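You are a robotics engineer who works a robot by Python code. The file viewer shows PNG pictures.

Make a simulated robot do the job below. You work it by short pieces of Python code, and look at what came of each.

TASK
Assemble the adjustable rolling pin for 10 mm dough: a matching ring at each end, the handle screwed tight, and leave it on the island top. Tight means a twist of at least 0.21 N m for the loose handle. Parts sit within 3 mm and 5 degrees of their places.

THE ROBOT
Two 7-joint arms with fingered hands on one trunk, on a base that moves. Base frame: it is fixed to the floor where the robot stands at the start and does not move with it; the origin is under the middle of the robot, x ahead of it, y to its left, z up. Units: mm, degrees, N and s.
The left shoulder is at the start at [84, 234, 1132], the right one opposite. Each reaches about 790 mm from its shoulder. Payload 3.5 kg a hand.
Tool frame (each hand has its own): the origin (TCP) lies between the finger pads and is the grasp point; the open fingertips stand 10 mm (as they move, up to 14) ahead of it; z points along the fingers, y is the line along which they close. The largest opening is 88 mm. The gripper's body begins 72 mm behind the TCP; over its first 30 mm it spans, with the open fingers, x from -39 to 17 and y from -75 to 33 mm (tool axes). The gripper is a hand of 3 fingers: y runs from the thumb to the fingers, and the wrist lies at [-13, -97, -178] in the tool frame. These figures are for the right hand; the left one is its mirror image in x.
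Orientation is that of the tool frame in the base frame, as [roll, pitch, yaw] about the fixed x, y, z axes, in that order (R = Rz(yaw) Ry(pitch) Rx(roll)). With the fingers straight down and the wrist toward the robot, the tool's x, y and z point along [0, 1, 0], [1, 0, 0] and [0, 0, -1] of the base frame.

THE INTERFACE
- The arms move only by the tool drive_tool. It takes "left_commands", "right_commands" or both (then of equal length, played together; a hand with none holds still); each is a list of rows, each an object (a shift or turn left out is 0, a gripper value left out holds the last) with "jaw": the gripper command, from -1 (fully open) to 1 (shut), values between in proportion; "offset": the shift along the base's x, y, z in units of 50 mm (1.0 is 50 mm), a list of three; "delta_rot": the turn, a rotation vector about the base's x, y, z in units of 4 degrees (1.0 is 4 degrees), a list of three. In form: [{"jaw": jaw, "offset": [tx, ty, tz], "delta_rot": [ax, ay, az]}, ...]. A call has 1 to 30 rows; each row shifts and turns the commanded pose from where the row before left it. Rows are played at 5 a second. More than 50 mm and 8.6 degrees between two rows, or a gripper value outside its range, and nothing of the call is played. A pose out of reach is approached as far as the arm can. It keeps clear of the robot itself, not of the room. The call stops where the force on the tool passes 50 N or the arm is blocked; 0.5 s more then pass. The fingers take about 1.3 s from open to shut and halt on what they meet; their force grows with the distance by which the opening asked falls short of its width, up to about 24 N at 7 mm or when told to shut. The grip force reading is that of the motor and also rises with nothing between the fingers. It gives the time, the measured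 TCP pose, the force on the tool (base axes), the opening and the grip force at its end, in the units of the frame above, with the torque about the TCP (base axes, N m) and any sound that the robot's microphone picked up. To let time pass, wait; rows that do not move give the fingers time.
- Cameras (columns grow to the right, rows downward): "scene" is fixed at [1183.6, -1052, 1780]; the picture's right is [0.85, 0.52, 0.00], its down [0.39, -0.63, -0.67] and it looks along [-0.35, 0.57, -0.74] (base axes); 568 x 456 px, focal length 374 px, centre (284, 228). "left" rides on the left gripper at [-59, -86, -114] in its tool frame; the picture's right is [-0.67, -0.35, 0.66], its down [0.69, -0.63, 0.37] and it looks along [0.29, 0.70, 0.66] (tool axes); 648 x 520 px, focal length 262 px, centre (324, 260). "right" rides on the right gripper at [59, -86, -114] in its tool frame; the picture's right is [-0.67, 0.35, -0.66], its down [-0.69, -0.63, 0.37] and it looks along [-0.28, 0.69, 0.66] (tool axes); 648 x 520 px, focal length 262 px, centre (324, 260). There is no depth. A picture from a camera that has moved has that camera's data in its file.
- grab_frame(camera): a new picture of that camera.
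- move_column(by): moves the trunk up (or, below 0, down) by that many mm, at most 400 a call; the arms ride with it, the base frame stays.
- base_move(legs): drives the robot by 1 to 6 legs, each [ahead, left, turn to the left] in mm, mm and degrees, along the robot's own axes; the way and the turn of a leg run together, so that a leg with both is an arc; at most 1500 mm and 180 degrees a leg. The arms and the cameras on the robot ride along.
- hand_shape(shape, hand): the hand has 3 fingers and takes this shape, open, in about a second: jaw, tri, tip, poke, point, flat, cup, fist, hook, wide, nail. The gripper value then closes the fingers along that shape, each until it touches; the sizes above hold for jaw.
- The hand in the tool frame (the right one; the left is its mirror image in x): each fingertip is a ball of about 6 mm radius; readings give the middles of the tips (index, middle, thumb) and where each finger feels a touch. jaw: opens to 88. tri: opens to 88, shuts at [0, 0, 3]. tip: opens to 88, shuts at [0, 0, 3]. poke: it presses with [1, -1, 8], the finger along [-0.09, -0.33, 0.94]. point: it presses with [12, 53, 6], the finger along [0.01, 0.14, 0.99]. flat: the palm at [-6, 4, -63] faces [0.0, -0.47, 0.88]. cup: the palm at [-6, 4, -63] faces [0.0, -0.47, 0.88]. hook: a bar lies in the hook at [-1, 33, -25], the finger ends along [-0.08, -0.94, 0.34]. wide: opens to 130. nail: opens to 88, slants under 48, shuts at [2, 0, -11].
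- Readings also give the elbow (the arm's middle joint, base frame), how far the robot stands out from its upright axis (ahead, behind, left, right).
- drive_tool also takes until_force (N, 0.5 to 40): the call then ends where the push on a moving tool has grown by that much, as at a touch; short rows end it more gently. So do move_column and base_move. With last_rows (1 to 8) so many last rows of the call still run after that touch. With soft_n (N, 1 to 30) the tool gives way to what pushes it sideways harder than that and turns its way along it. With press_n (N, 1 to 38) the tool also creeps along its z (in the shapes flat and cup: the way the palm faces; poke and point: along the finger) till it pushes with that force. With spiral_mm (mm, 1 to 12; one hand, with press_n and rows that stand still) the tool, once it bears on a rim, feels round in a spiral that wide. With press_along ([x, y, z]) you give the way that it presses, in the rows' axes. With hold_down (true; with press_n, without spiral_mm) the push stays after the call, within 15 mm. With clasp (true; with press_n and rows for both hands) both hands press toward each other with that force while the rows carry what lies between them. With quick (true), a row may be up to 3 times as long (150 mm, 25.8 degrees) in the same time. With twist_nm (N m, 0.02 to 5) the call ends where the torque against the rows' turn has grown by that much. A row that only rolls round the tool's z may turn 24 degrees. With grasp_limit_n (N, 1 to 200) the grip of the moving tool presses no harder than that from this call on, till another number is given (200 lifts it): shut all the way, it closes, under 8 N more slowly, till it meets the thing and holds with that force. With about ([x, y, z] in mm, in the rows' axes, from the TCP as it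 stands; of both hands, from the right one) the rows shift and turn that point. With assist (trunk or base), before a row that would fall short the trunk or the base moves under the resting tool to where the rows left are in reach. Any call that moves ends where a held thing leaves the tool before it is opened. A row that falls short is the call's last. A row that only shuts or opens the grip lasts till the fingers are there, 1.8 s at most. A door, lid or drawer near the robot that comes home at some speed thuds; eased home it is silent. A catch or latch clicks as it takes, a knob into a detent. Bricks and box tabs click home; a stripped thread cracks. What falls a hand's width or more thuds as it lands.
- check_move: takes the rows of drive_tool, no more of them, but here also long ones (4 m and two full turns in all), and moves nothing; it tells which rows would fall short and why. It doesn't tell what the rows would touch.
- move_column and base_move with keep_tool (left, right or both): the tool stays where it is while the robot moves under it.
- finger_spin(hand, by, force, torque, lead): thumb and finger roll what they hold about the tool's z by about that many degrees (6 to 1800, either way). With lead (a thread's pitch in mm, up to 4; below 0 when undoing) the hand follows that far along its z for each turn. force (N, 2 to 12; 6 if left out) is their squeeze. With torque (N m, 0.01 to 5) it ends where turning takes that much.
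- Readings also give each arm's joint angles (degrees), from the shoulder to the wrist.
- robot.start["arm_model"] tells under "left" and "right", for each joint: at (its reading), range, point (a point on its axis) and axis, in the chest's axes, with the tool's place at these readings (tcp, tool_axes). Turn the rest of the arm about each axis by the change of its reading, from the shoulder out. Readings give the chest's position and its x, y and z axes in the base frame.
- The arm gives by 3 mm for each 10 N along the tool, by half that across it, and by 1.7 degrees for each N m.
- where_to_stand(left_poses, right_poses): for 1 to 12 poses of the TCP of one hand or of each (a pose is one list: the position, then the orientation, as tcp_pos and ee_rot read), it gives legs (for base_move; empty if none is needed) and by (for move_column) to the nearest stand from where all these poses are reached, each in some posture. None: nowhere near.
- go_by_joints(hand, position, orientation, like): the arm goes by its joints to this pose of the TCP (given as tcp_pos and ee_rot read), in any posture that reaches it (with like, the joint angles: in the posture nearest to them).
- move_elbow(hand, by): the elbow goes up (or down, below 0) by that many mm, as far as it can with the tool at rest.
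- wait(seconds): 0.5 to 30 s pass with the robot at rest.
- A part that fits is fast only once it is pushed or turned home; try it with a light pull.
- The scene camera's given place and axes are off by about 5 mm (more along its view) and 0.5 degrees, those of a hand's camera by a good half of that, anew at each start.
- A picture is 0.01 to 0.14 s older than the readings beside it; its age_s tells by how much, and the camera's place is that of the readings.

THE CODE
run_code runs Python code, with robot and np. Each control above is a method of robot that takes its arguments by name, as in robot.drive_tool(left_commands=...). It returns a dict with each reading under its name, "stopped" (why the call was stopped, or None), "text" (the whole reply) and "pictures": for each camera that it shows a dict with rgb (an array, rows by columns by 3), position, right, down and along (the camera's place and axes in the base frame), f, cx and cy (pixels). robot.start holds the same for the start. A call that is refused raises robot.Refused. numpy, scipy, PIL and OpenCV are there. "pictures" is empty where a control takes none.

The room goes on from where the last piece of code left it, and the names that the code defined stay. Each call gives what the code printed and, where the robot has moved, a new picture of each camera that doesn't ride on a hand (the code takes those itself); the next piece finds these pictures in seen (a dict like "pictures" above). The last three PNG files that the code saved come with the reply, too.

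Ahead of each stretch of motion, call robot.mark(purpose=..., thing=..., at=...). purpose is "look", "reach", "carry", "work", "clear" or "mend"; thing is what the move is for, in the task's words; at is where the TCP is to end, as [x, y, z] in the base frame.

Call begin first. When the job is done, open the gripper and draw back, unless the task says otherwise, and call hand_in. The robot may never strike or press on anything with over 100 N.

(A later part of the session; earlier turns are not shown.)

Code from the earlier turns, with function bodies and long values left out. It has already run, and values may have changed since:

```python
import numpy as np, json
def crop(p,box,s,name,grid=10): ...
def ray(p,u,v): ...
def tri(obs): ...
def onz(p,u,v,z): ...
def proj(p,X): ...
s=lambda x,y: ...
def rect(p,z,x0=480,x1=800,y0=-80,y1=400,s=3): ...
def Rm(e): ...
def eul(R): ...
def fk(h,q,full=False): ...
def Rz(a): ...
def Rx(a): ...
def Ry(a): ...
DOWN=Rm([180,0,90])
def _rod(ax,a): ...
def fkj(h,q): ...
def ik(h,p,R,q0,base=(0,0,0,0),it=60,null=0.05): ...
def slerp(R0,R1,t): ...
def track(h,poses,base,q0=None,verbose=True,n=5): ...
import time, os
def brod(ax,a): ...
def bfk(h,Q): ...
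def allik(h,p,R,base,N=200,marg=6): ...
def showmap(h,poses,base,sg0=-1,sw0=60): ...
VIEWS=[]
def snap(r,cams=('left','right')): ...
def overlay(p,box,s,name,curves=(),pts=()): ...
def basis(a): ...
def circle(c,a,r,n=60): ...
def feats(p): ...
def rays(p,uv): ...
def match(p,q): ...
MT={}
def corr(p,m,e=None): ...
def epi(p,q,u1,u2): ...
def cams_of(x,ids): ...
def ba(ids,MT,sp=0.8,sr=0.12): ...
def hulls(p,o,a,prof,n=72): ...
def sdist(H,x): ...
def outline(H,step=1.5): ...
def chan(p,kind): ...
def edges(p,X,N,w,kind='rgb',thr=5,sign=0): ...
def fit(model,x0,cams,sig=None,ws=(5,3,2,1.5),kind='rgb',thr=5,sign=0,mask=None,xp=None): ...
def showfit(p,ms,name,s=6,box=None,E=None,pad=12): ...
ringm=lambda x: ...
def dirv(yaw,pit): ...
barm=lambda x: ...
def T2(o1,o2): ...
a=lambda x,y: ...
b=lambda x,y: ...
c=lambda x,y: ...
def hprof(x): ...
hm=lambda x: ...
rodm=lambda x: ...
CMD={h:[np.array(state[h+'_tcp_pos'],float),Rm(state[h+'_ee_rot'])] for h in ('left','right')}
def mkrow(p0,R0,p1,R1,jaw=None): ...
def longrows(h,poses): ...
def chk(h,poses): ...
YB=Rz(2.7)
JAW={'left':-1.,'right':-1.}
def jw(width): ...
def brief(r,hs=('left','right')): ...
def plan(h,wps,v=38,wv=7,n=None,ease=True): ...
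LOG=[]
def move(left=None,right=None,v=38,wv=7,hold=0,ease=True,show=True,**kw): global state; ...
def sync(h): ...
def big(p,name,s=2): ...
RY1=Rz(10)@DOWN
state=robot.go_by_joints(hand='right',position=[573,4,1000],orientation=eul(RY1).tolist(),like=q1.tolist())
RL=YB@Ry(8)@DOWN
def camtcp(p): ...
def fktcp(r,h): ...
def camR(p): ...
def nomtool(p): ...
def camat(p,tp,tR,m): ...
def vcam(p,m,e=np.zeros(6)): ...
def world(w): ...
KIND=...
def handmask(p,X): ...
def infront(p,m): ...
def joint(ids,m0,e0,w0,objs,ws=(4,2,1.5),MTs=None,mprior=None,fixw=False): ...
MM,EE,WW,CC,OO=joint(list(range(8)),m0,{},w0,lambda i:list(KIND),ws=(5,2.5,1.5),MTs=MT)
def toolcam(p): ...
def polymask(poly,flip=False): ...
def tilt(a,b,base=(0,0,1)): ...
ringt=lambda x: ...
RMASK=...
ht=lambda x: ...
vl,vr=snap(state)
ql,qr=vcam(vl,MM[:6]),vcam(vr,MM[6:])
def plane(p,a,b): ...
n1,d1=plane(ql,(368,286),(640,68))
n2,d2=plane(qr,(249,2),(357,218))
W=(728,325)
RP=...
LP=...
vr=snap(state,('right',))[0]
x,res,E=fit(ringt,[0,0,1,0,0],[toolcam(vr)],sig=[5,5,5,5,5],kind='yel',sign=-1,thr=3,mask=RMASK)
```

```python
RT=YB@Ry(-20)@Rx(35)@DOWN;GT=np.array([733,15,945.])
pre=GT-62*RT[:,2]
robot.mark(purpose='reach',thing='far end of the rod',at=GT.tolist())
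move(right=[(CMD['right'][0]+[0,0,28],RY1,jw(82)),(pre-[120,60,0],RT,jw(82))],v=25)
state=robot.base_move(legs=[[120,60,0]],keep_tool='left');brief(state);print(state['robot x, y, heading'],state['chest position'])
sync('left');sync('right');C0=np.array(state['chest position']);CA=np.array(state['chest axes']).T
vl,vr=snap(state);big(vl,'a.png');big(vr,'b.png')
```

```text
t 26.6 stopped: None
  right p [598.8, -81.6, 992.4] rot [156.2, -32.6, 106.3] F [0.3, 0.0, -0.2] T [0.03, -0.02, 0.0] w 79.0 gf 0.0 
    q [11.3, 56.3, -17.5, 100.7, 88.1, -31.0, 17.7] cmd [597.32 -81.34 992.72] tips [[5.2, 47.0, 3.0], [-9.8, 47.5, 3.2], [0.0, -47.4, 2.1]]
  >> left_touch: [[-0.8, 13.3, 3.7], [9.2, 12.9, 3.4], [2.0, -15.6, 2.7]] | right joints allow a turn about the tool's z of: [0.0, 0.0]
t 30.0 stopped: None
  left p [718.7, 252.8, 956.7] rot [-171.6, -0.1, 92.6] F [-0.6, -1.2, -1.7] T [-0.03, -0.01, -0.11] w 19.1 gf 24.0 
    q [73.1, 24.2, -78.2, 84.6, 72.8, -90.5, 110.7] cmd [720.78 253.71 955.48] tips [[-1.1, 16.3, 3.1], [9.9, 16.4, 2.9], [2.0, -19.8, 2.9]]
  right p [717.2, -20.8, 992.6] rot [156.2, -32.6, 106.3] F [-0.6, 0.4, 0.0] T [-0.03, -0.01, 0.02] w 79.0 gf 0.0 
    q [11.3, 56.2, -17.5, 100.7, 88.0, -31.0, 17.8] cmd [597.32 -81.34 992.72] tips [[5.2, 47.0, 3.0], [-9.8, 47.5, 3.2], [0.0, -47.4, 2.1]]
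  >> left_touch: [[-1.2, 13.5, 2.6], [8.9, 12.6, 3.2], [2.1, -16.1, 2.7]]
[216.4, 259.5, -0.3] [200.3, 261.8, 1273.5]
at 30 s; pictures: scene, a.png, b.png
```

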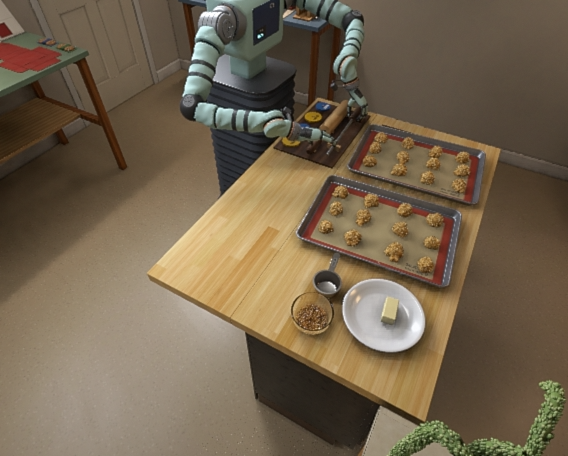

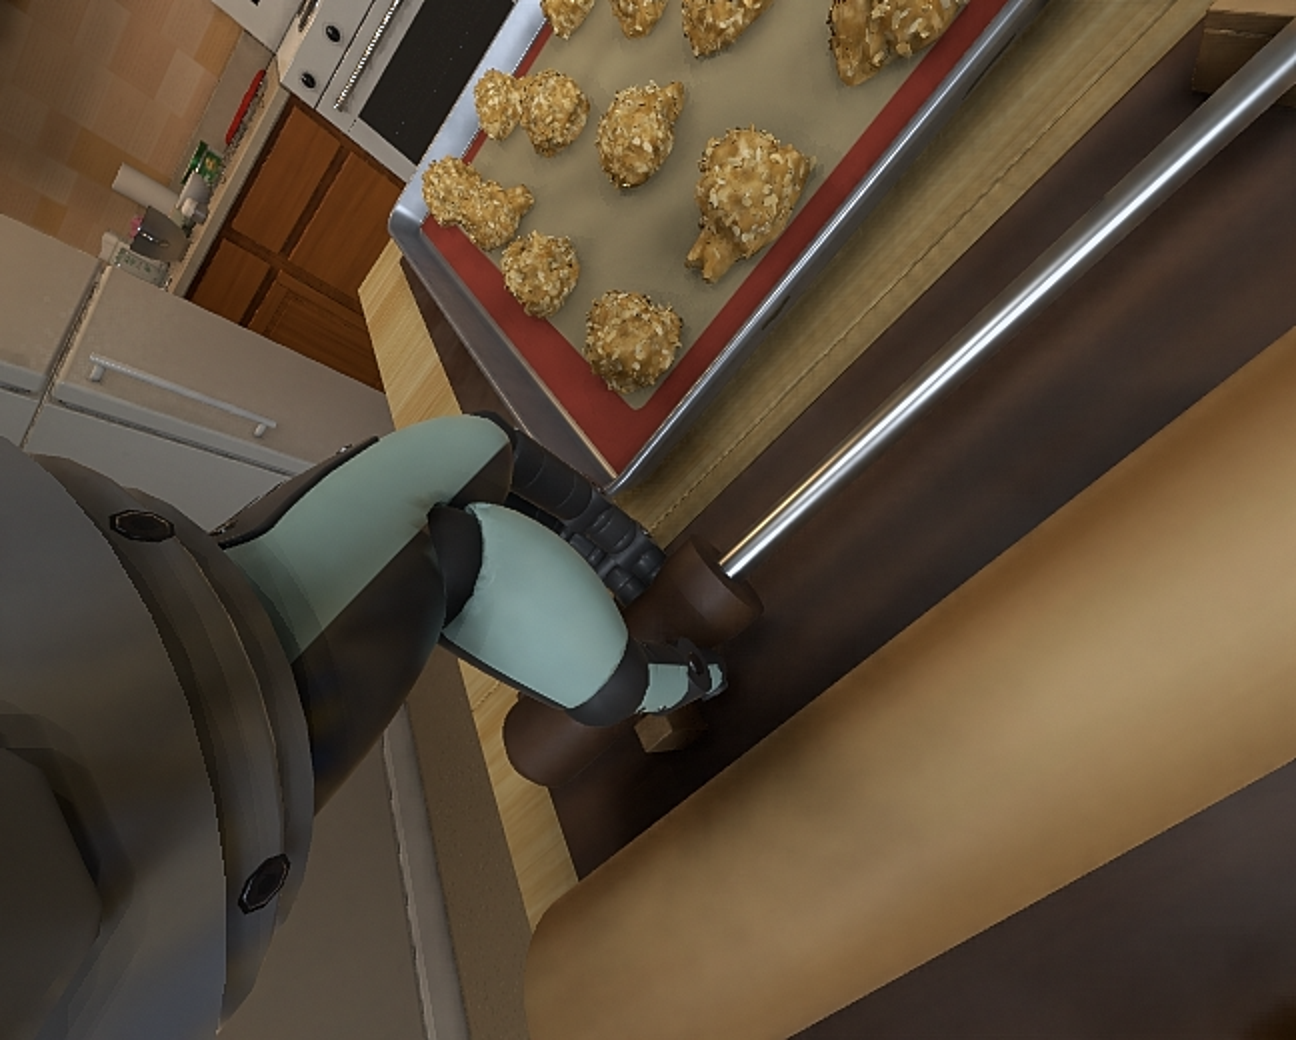

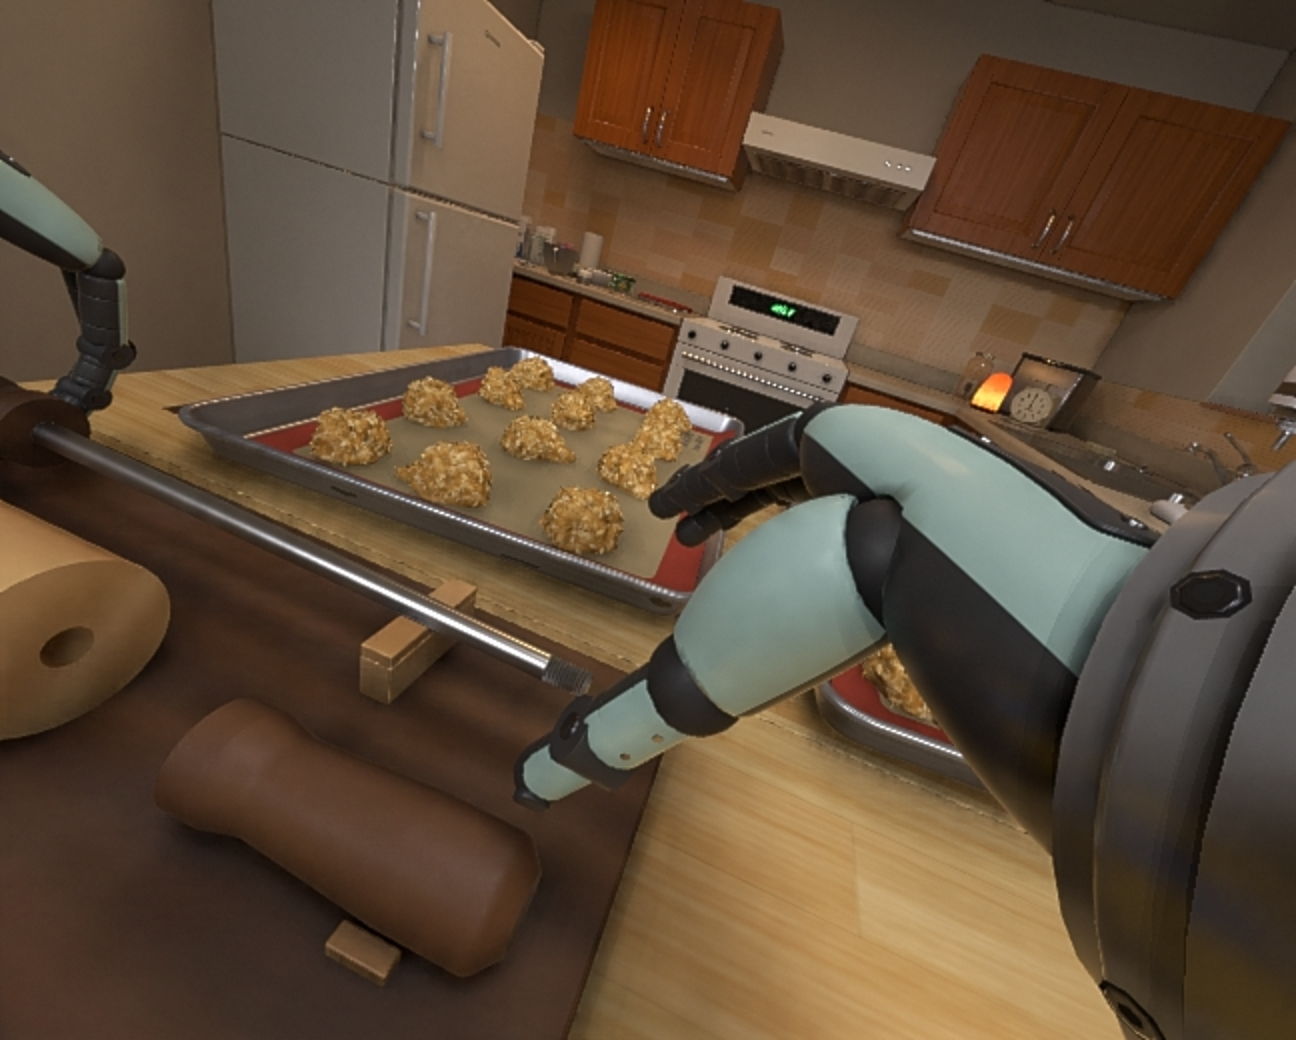

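```python
print(vl['id'],vr['id'],[(p['id'],p['cam']) for p in VIEWS])
crop(vr,(170,270,310,370),9,'a.png');crop(vr,(0,250,280,500),5,'b.png')
use=[0,1,2,3,4,5,6,7,9,10,vl['id'],vr['id']]
for j in use[8:]:
    for i in use:
        if i<j and (i,j) not in MT: MT[i,j]=match(VIEWS[i],VIEWS[j])
print({k:len(v[0]) for k,v in MT.items() if k[1]==vr['id']})
```

```text
16 17 [(0, 'left'), (1, 'right'), (2, 'left'), (3, 'right'), (4, 'left'), (5, 'right'), (6, 'right'), (7, 'left'), (8, 'right'), (9, 'left'), (10, 'right'), (11, 'left'), (12, 'right'), (13, 'left'), (14, 'right'), (15, 'right'), (16, 'left'), (17, 'right')]
{(0, 17): 33, (1, 17): 43, (2, 17): 21, (3, 17): 31, (4, 17): 21, (5, 17): 24, (6, 17): 113, (7, 17): 15, (9, 17): 18, (10, 17): 54, (16, 17): 23}
at 30 s; pictures: a.png, b.png
```

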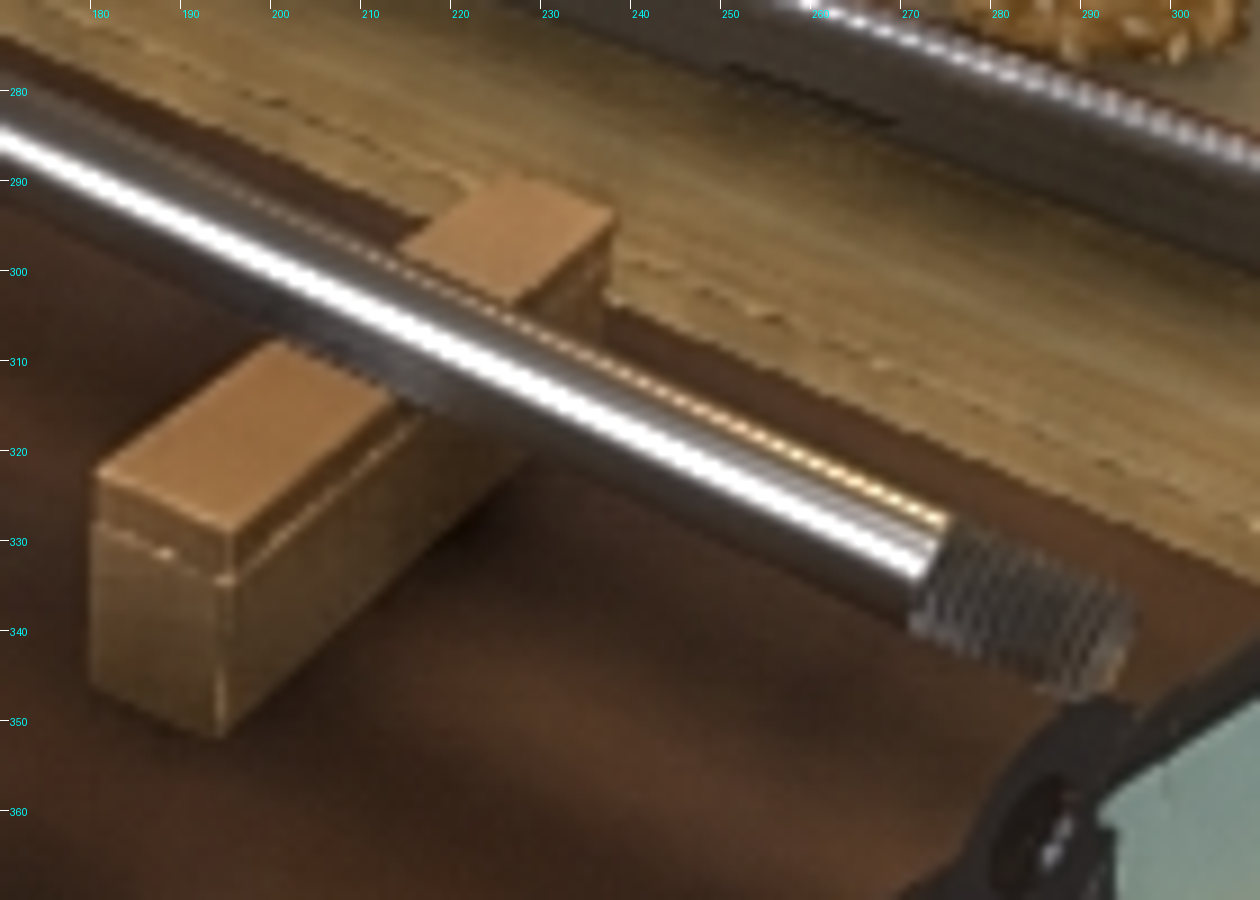

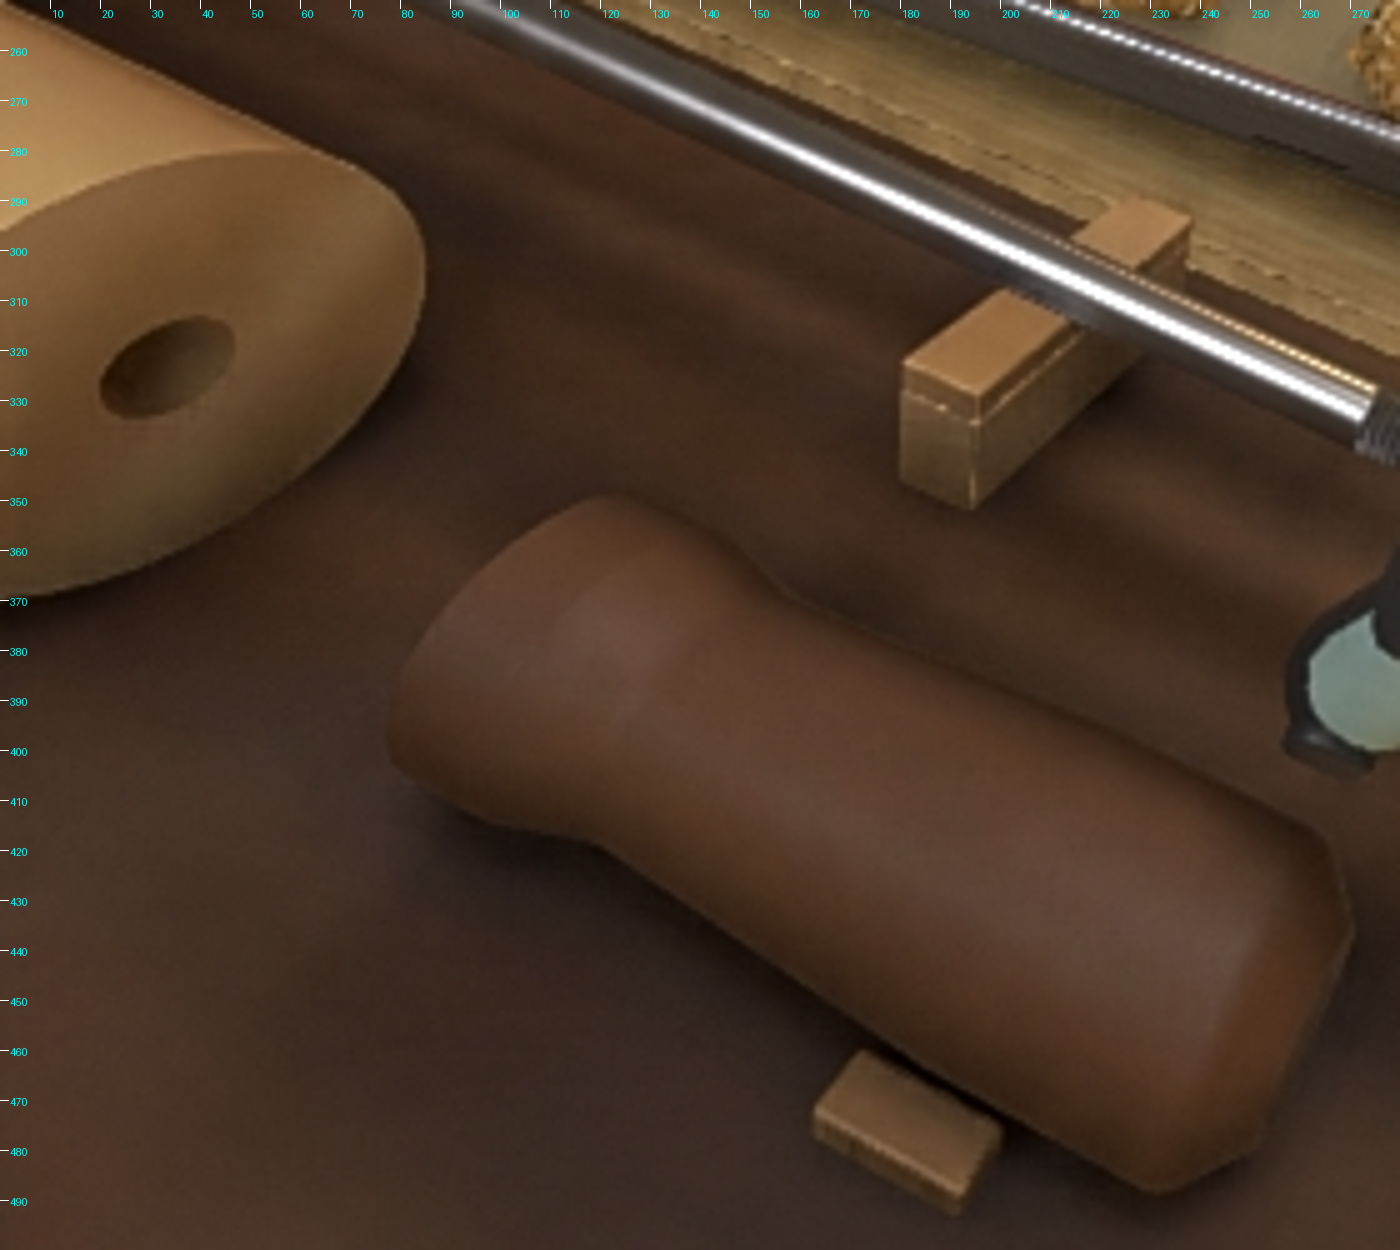

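```python
def hprof(x): return [(0,x[0]),(9,x[0]),(20,x[1]),(x[3]-9,x[2]),(x[3],x[2]-5.5)]
def objs(i):
    if i<=7: return list(KIND)
    if i==9: return ['BAR','HF']
    if i==10: return ['BAR','B1','Y2']
    if i==16: return ['BAR']
    return ['BAR','HL']
t0=time.time()
MT2={k:v for k,v in MT.items() if k[1]<=7 or (k[0] not in (9,16,10) and k[1] in(17,))}
MM,EE,WW,CC,OO=joint(use,MM,EE,WW,objs,ws=(4,2,1.5),MTs=MT2)
print(time.time()-t0,'mount',MM);print({k:EE[k] for k in use[6:]});print(WW)
showfit(CC[17],[OO[k] for k in ('BAR','HL')],'a.png',box=(0,230,320,510),s=4)
```

```text
res {(10, 'BAR'): 0.07, (10, 'B1'): 0.07, (10, 'Y2'): 0.13, (16, 'BAR'): 0.04, (17, 'BAR'): 0.08, (17, 'HL'): 0.33}
sd [0.78 0.85 0.77 0.07 0.06 0.08 0.79 0.86 0.76 0.06 0.05 0.08]
62.609559059143066 mount [ 1.9  -2.05 -3.21 -0.11 -0.32  0.19 -2.9   0.63  2.5  -0.05 -0.11 -0.27]
{6: array([ 0.22,  0.18, -0.05, -0.  , -0.07, -0.04]), 7: array([ 0.85,  0.45, -0.61, -0.01, -0.02, -0.  ]), 9: array([-1.03, -0.1 ,  0.32, -0.06,  0.01,  0.01]), 10: array([ 0.14,  0.16,  0.68, -0.03,  0.09, -0.03]), 16: array([-0.12,  0.22, -0.03, -0.05, -0.  ,  0.01]), 17: array([ 0.2 ,  0.03, -0.65, -0.07,  0.03, -0.06])}
[934.97   7.12   2.66 948.23 572.86   2.21 563.47 194.21 568.51  97.82 559.48 291.81 654.62 221.01 661.04  61.21 938.26   2.51  -0.23 722.82 229.01 945.32
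   3.02   1.16  14.7   12.05  15.55  89.16]
at 30 s; pictures: a.png
```

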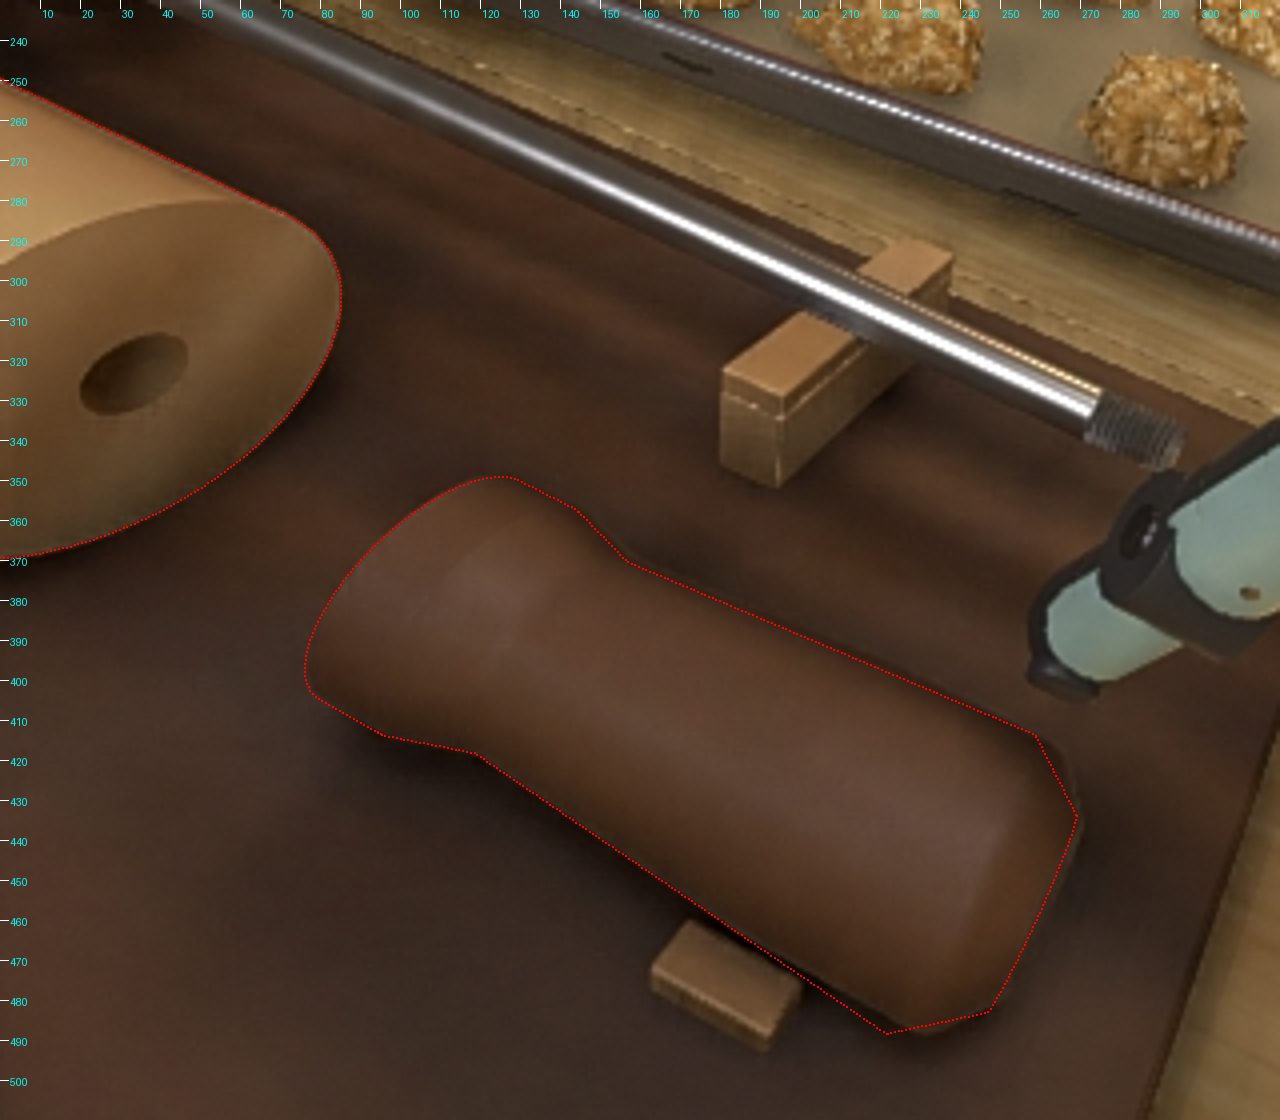

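```python
def hprof(x=None): return [(0,14.8),(9,14.8),(20,12.1),(83.5,15.1),(89.7,10.5)]
qr,ql=CC[17],CC[16]
g=lambda x,y:(170+x/9,270+y/9)
for z in (943,944,945): print(z,'thread start',onz(qr,*g(930,568),z),'tip',onz(qr,*g(1112,648),z))
print('chock near top corners',onz(qr,*g(95,472),945.3),onz(qr,*g(232,530),945.3),'foot',onz(qr,*g(90,682),923.2),onz(qr,*g(222,740),923.2),'far top',onz(qr,*g(615,215),945.3))
ROD,res,E=fit(lambda x:(x[:3],dirv(x[3],x[4]),[(0,4),(232,4)]),[720,229,953,3.3,-2.6],[ql,qr],sig=[3,.3,3,1,1],kind='log',thr=1.5,ws=(2.5,1.5,1.2));print(ROD,res,ROD[:3]+dirv(*ROD[3:])*174,ROD[:3]+dirv(*ROD[3:])*246)
rm=lambda x:(x[:3],dirv(x[3],x[4]),[(0,4),(246,4)])
showfit(qr,[rm(ROD)],'a.png',s=5);showfit(ql,[rm(ROD)],'b.png',s=4)
print('board corners',onz(CC[0],*b(42,540)[1:],923.2),onz(CC[0],*b(492,1240)[1:],923.2),onz(CC[4],942/2,523/2,923.2))
print('handle chock',[onz(CC[7],280+x/8,240+y/8,940) for x,y in ((672,1040),(762,967),(812,1050),(727,1118))])
```

```text
943 thread start [735.29   5.03 943.  ] tip [736.16 -11.11 943.  ]
944 thread start [734.27   4.66 944.  ] tip [735.13 -11.36 944.  ]
945 thread start [733.25   4.3  945.  ] tip [734.11 -11.61 945.  ]
chock near top corners [705.14  58.59 945.3 ] [706.14  47.21 945.3 ] foot [706.    58.96 923.2 ] [706.97  47.31 923.2 ] far top [755.03  49.67 945.3 ]
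[721.83 229.26 948.89   2.43  -0.85] [0.96, 0.24] [729.19  55.43 946.32] [732.24 -16.5  945.25]
board corners [751.92 354.75 923.2 ] [507.7  340.75 923.2 ] [751.91 356.63 923.2 ]
handle chock [array([704.48, 292.13, 940.  ]), array([705.19, 279.85, 940.  ]), array([696.55, 279.48, 940.  ]), array([695.83, 290.72, 940.  ])]
at 30 s; pictures: a.png, b.png
```

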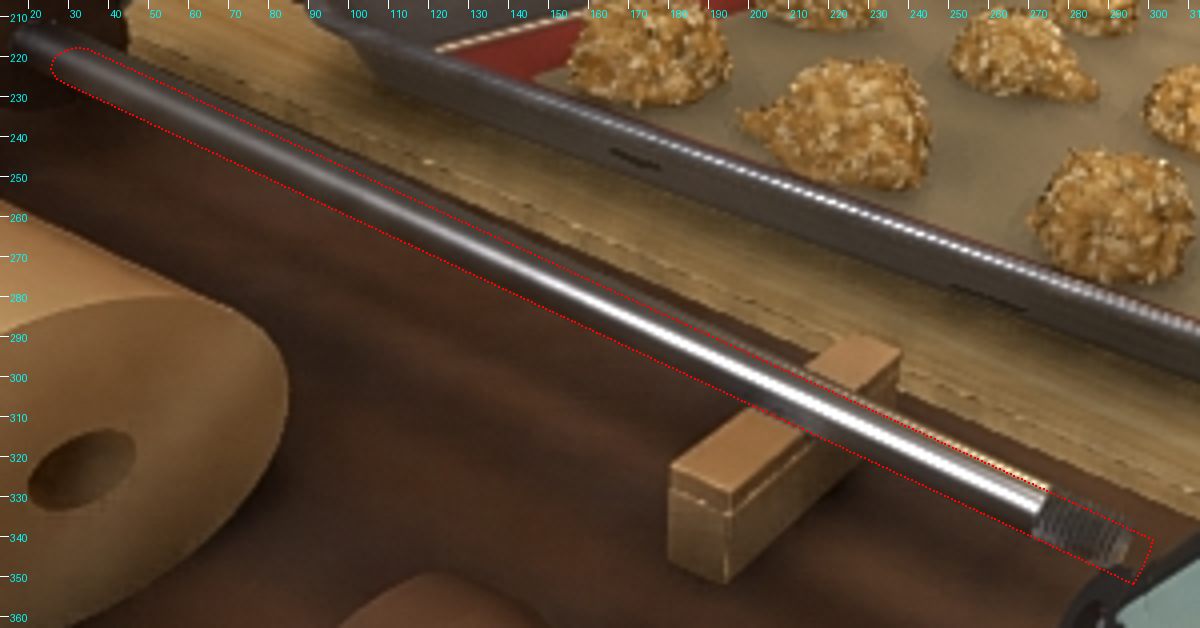

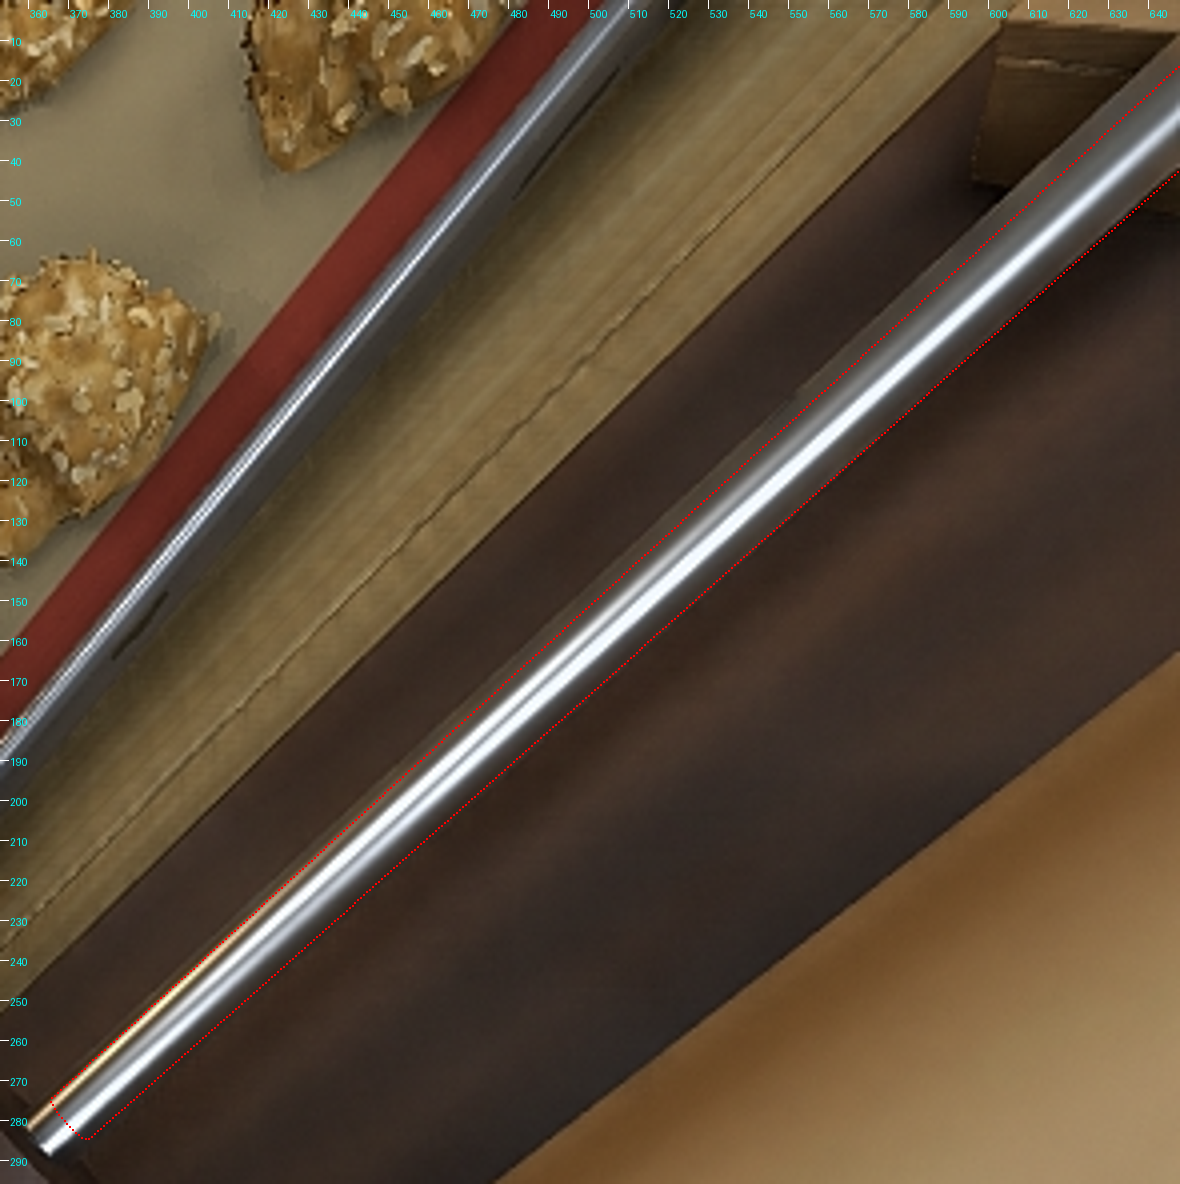

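```python
ROD,res,E=fit(lambda x:(x[:3],dirv(x[3],x[4]),[(8,x[5]),(222,x[5])]),[720.5,233,953,3.3,-2.2,4.9],[ql,qr],sig=[3,.3,3,1,1,1],kind='log',thr=1.,ws=(1.5,1.2,1));print(ROD,res,ROD[:3]+dirv(*ROD[3:5])*178,ROD[:3]+dirv(*ROD[3:5])*245)
def gam(p,g=.5):
    q=dict(p);q['rgb']=(255*(p['rgb']/255.)**g).astype('u1');return q
rm=lambda x:(x[:3],dirv(x[3],x[4]),[(0,x[5]),(245,x[5])])
showfit(gam(qr),[rm(ROD)],'a.png',s=5);showfit(gam(ql),[rm(ROD)],'b.png',s=4)
bo=np.array(OO['BAR'][0])+OO['BAR'][1]*110
x,res,E=fit(lambda x:(bo+[x[0],0,x[1]],OO['BAR'][1],[(0,x[2]),(.01,x[2])]),[0,0,5.8],[qr],sig=[2,2,2],kind='log',thr=1.,ws=(2.5,1.5,1));print('bore',x,res)
q=CC[6]
for nm in ('B1','Y2'):
    o=np.array(OO[nm][0])+[0,0,3.5]
    x,res,E=fit(lambda x:(o+[x[0],x[1],0],[0,0,1],[(0,x[2]),(.01,x[2])]),[0,0,5.9],[CC[6],CC[10]] if nm=='B1' else [CC[6]],sig=[2,2,2],kind='rgb',sign=1,thr=2.,ws=(1.5,1));print(nm,x,res)
crop(gam(VIEWS[14]),(295,285,340,330),20,'c.png',grid=5)
```

```text
[719.86 233.1  952.52   3.69  -2.25   5.07] [0.07, 0.15] [731.32  55.61 945.52] [735.64 -11.2  942.89]
bore [-0.11 -0.    5.68] [0.08]
B1 [0.03 0.05 5.69] [0.11, 0.11]
Y2 [-0.06 -0.04  5.67] [0.07]
at 30 s; pictures: a.png, b.png, c.png
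```

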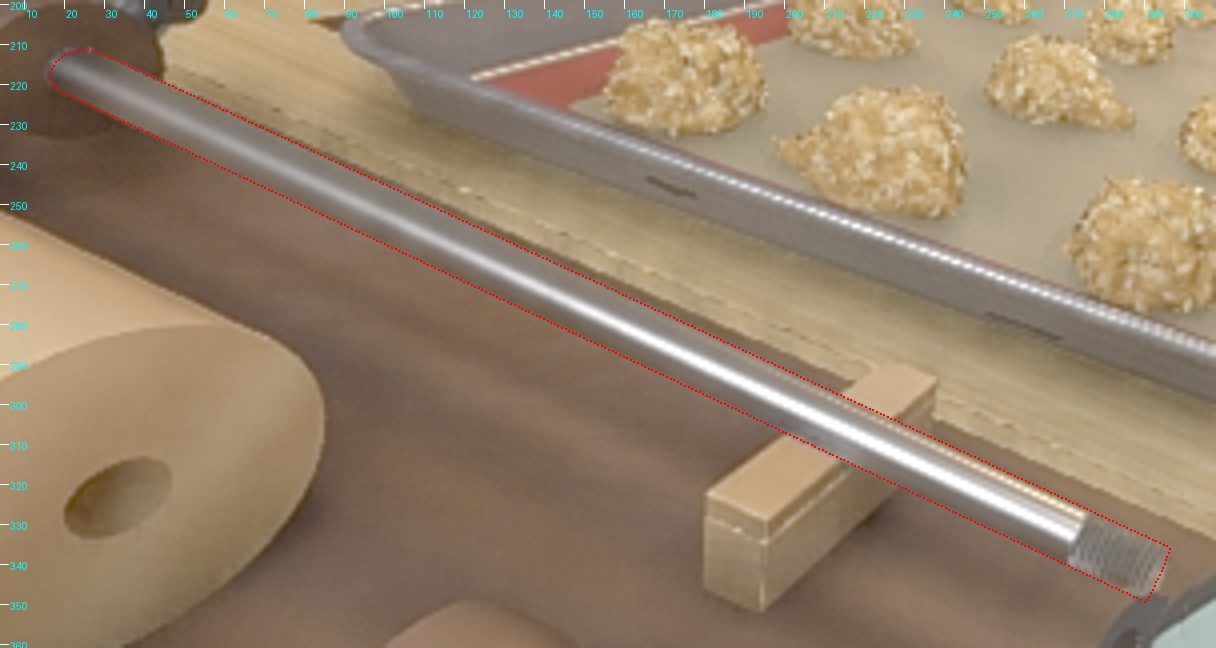

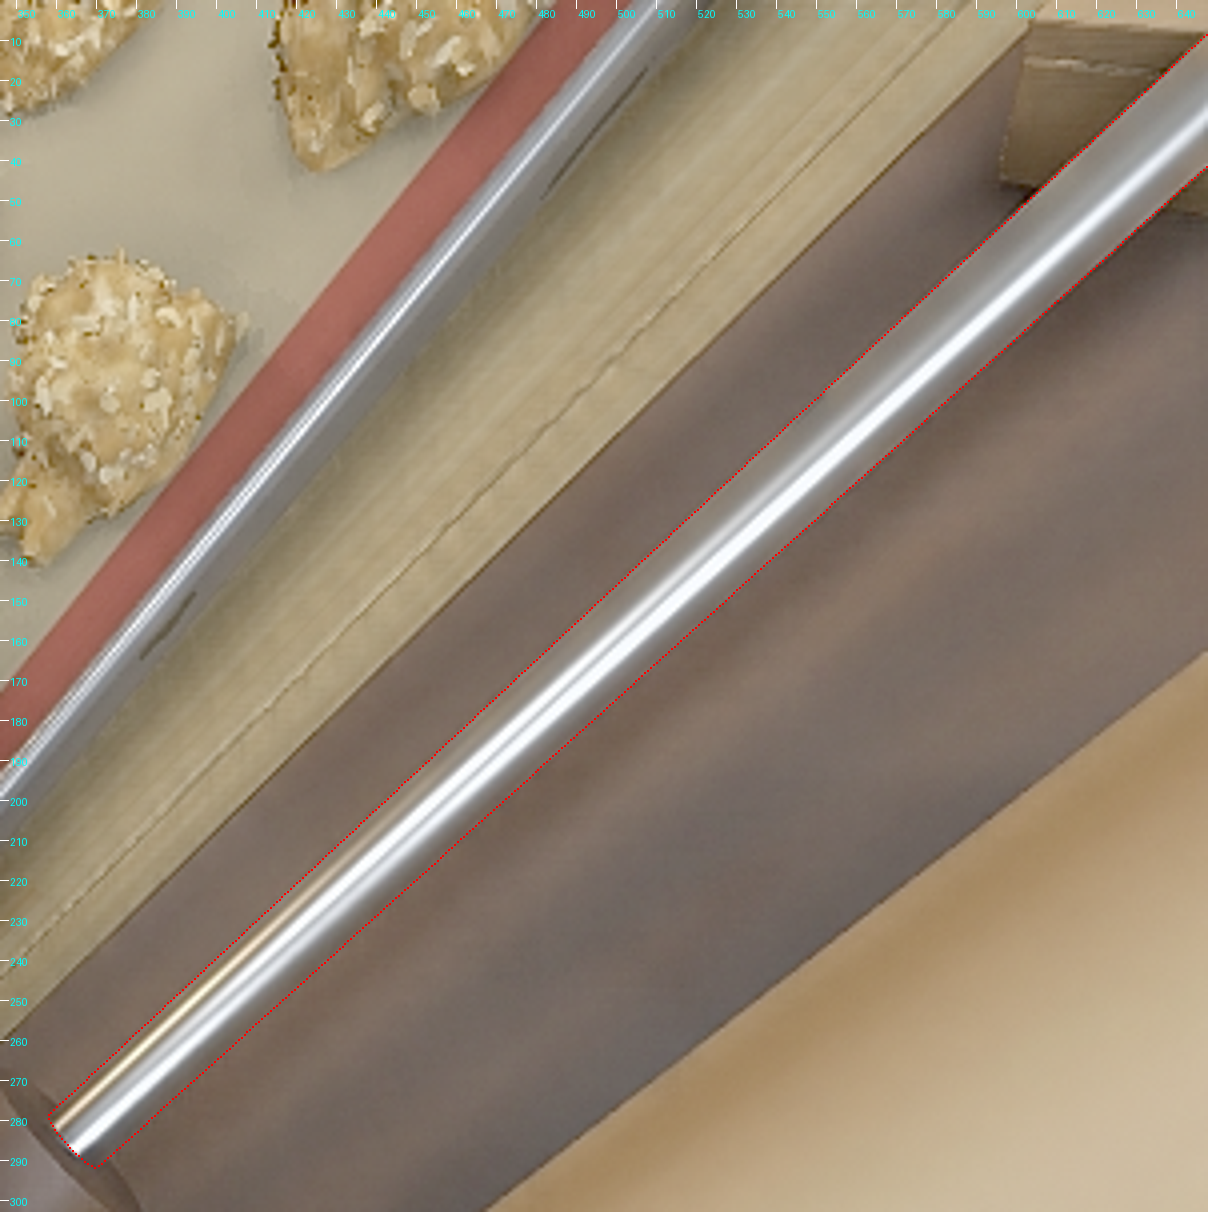

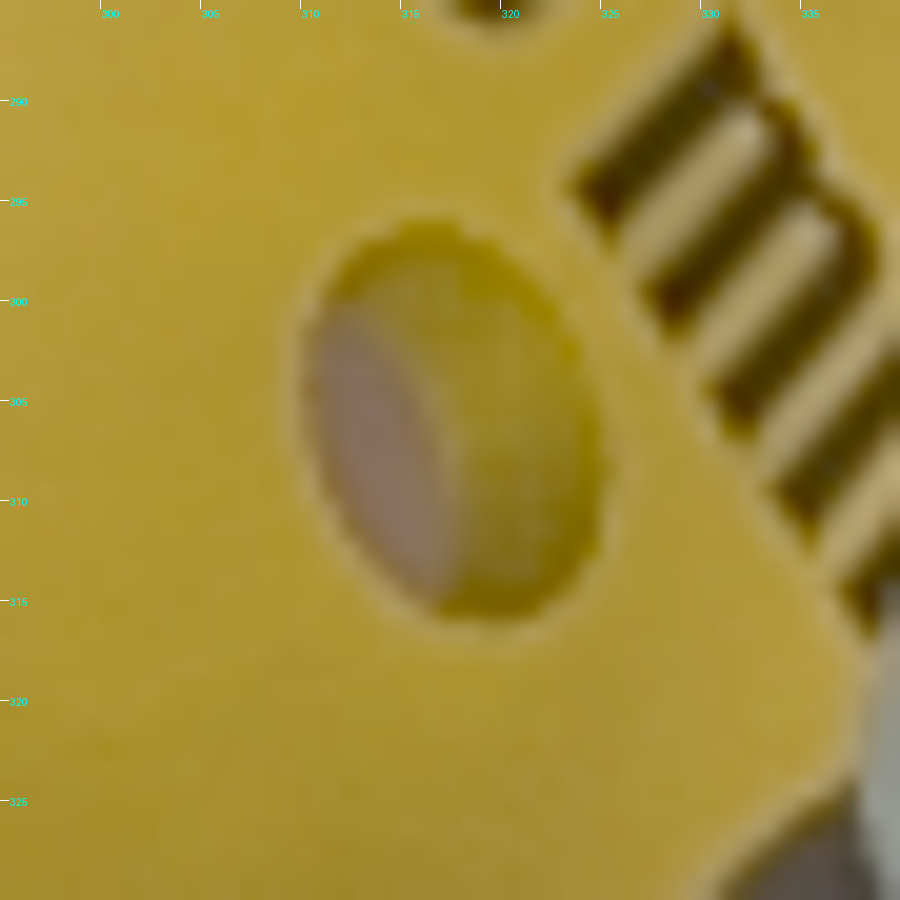

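```python
F0=ROD[:3].copy();U0=dirv(*ROD[3:5])
GT=F0+U0*218-3*RT[:,2]
robot.mark(purpose='reach',thing='far end of the rod',at=GT.tolist())
state=robot.hand_shape(shape='tip',hand='right');JAW['right']=-1;brief(state,('right',))
CMD['right']=[CC[17]['tcp'].copy(),CC[17]['R'].copy()];CMD['left']=[CC[16]['tcp'].copy(),CC[16]['R'].copy()]
move(right=[(GT-30*RT[:,2],RT,jw(36)),(GT,RT,jw(26))],v=10,hold=1)
vr=snap(state,('right',))[0];q=vcam(vr,MM[6:]);print(q['tcp'],GT)
showfit(gam(q,.7),[rm(ROD)],'a.png',box=(200,200,420,400),s=6)
```

```text
t 30.9 stopped: None
  right p [717.6, -20.8, 992.3] rot [156.2, -32.6, 106.3] F [0.4, -0.6, 0.3] T [-0.02, 0.03, -0.03] w 79.1 gf 0.1 
    q [11.3, 56.2, -17.5, 100.6, 87.9, -31.1, 17.8] cmd [717.2 -20.8 992.6] tips [[0.1, 48.2, 2.2], [-8.2, -3.1, -35.3], [-0.1, -50.1, 1.2]]
  >> left_touch: [[-0.6, 13.6, 3.1], [9.1, 13.3, 3.0], [2.1, -15.9, 2.6]]
t 33.4 stopped: None
  right p [733.9, 13.7, 946.0] rot [156.2, -32.6, 106.3] F [-0.3, 0.2, 0.2] T [0.02, -0.03, 0.01] w 24.7 gf 0.1 
    q [14.3, 47.9, -22.3, 94.2, 81.4, -28.3, 15.5] cmd [733.14  13.97 946.26] tips [[-0.1, 18.8, 3.5], [-7.8, -2.7, -39.9], [-0.1, -20.3, 3.2]]
  >> left_touch: [[-5.4, 12.8, 3.9], [10.1, 13.4, 2.8], [-1.0, -15.5, 2.7]] | right joints allow a turn about the tool's z of: [0.0, 0.0]
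[734.55  13.92 945.54] [733.14  13.97 946.26]
at 33 s; pictures: scene, a.png
```

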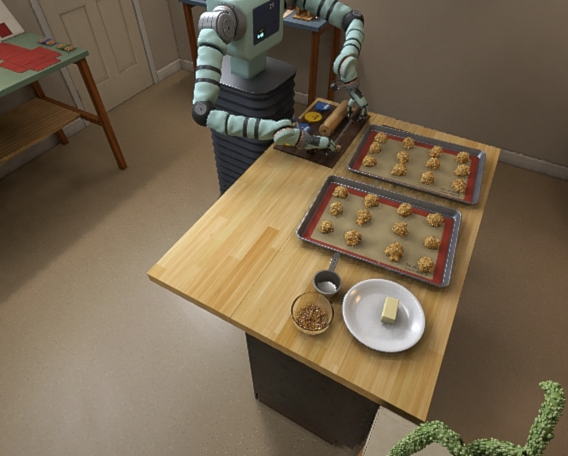

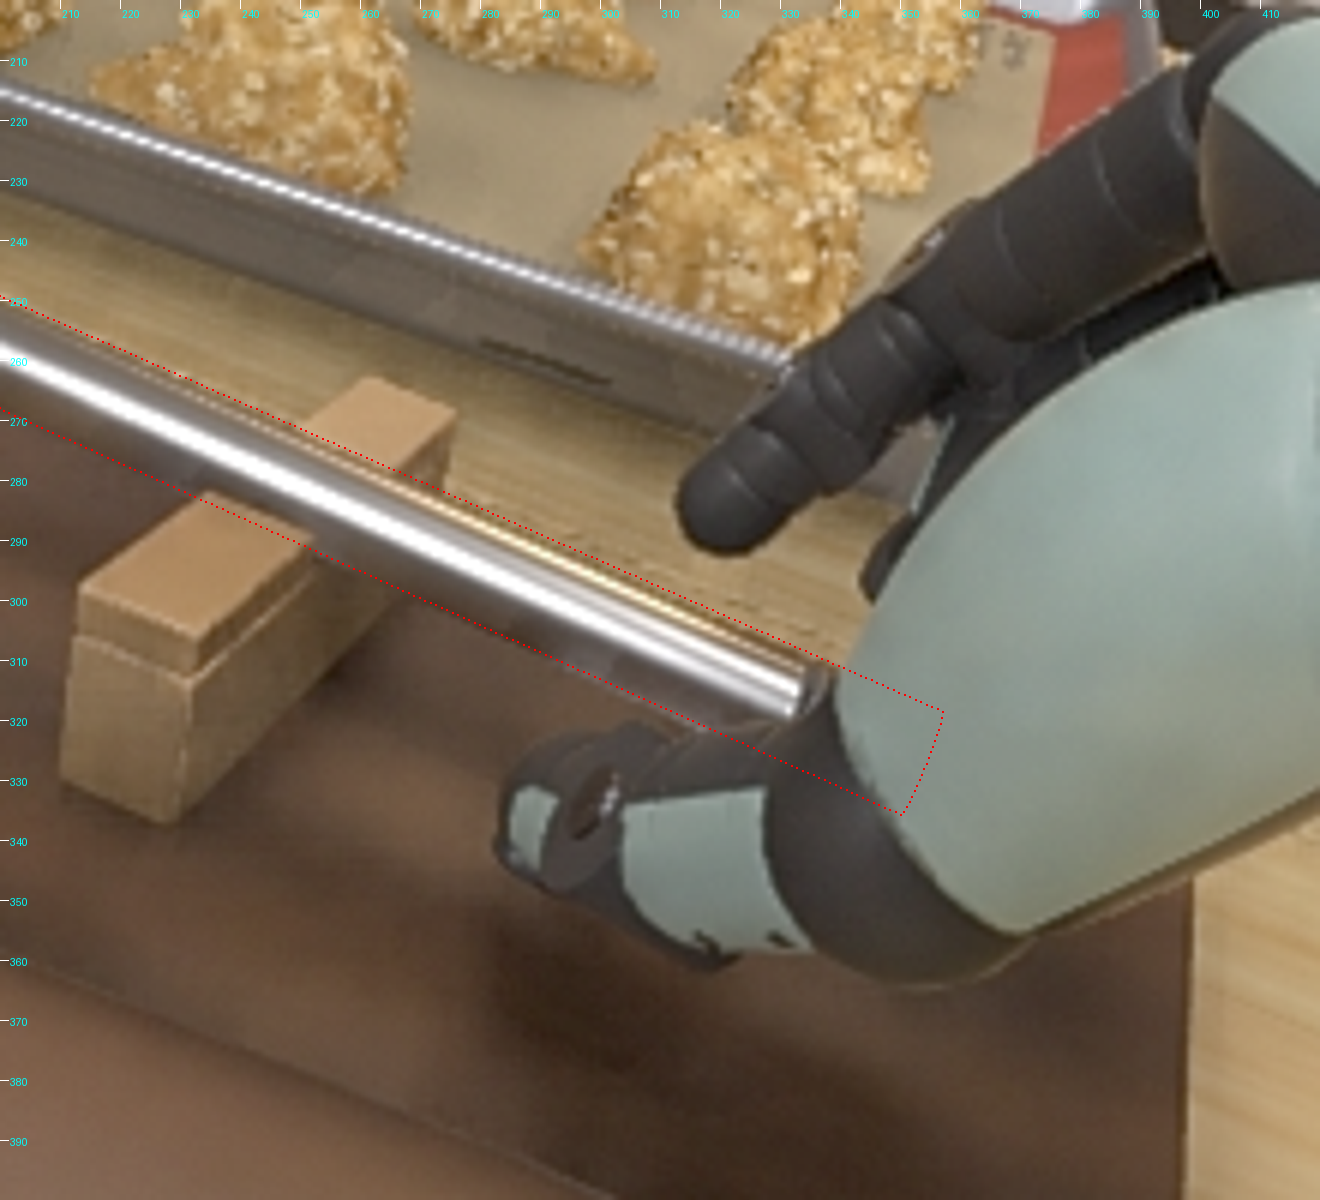

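```python
SP=228
move(right=[(CMD['right'][0]+U0*10+[-.6,0,.7],RT,jw(22))])
move(right=[(CMD['right'][0],RT,1)],hold=2,grasp_limit_n=14)
vr=snap(state,('right',))[0];q=vcam(vr,MM[6:]);print(q['tcp'])
showfit(gam(q,.7),[rm(ROD)],'a.png',box=(200,200,420,400),s=6)
pl=CMD['left'][0]+CMD['left'][1]@[4,-1,3];pr=CMD['right'][0]+RT@[0,0,3];print('left pinch s',(pl-F0)@U0,pl-F0-U0*((pl-F0)@U0),'right',(pr-F0)@U0)
```

```text
t 34.1 stopped: None
  right p [733.6, 2.7, 948.3] rot [156.2, -32.6, 106.3] F [-0.6, 0.6, 0.0] T [0.02, 0.01, -0.01] w 21.5 gf 0.1 
    q [14.2, 49.2, -22.0, 93.6, 85.2, -28.1, 12.4] cmd [733.18   4.   946.57] tips [[1.2, 13.0, 3.7], [-7.8, -2.7, -39.9], [0.7, -15.2, 1.7]]
  >> left_touch: [[-4.8, 14.0, 4.6], [10.1, 13.7, 3.3], [0.2, -14.7, 2.5]] | right joints allow a turn about the tool's z of: [0.0, 0.0]
t 35.6 stopped: None
  right p [733.0, 3.1, 947.5] rot [156.2, -32.6, 106.2] F [0.9, -0.6, 1.9] T [0.01, -0.02, -0.04] w 2.0 gf 13.7 
    q [14.2, 49.1, -22.0, 93.6, 85.0, -28.1, 12.6] cmd [733.18   4.   946.57] tips [[1.8, 7.0, 3.4], [-8.4, -2.8, -45.5], [-0.7, -10.2, 1.9]]
  >> left_mean force: [0.02, 0.22, -1.57] | left_touch: [[-5.9, 13.4, 3.8], [11.2, 13.4, 2.1], [-1.6, -15.1, 3.6]] | right_mean force: [-0.01, -0.54, 0.5] | right_touch: [[0.8, 2.4, 4.1], -, [0.0, -6.1, 3.0]] | right joints allow a turn about the tool's z of: [0.0, 0.0]
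[732.88   2.87 947.98]
left pinch s -24.57557716431282 [-0.2   0.03 -1.08] right 227.9338582478952
at 36 s; pictures: scene, a.png
```

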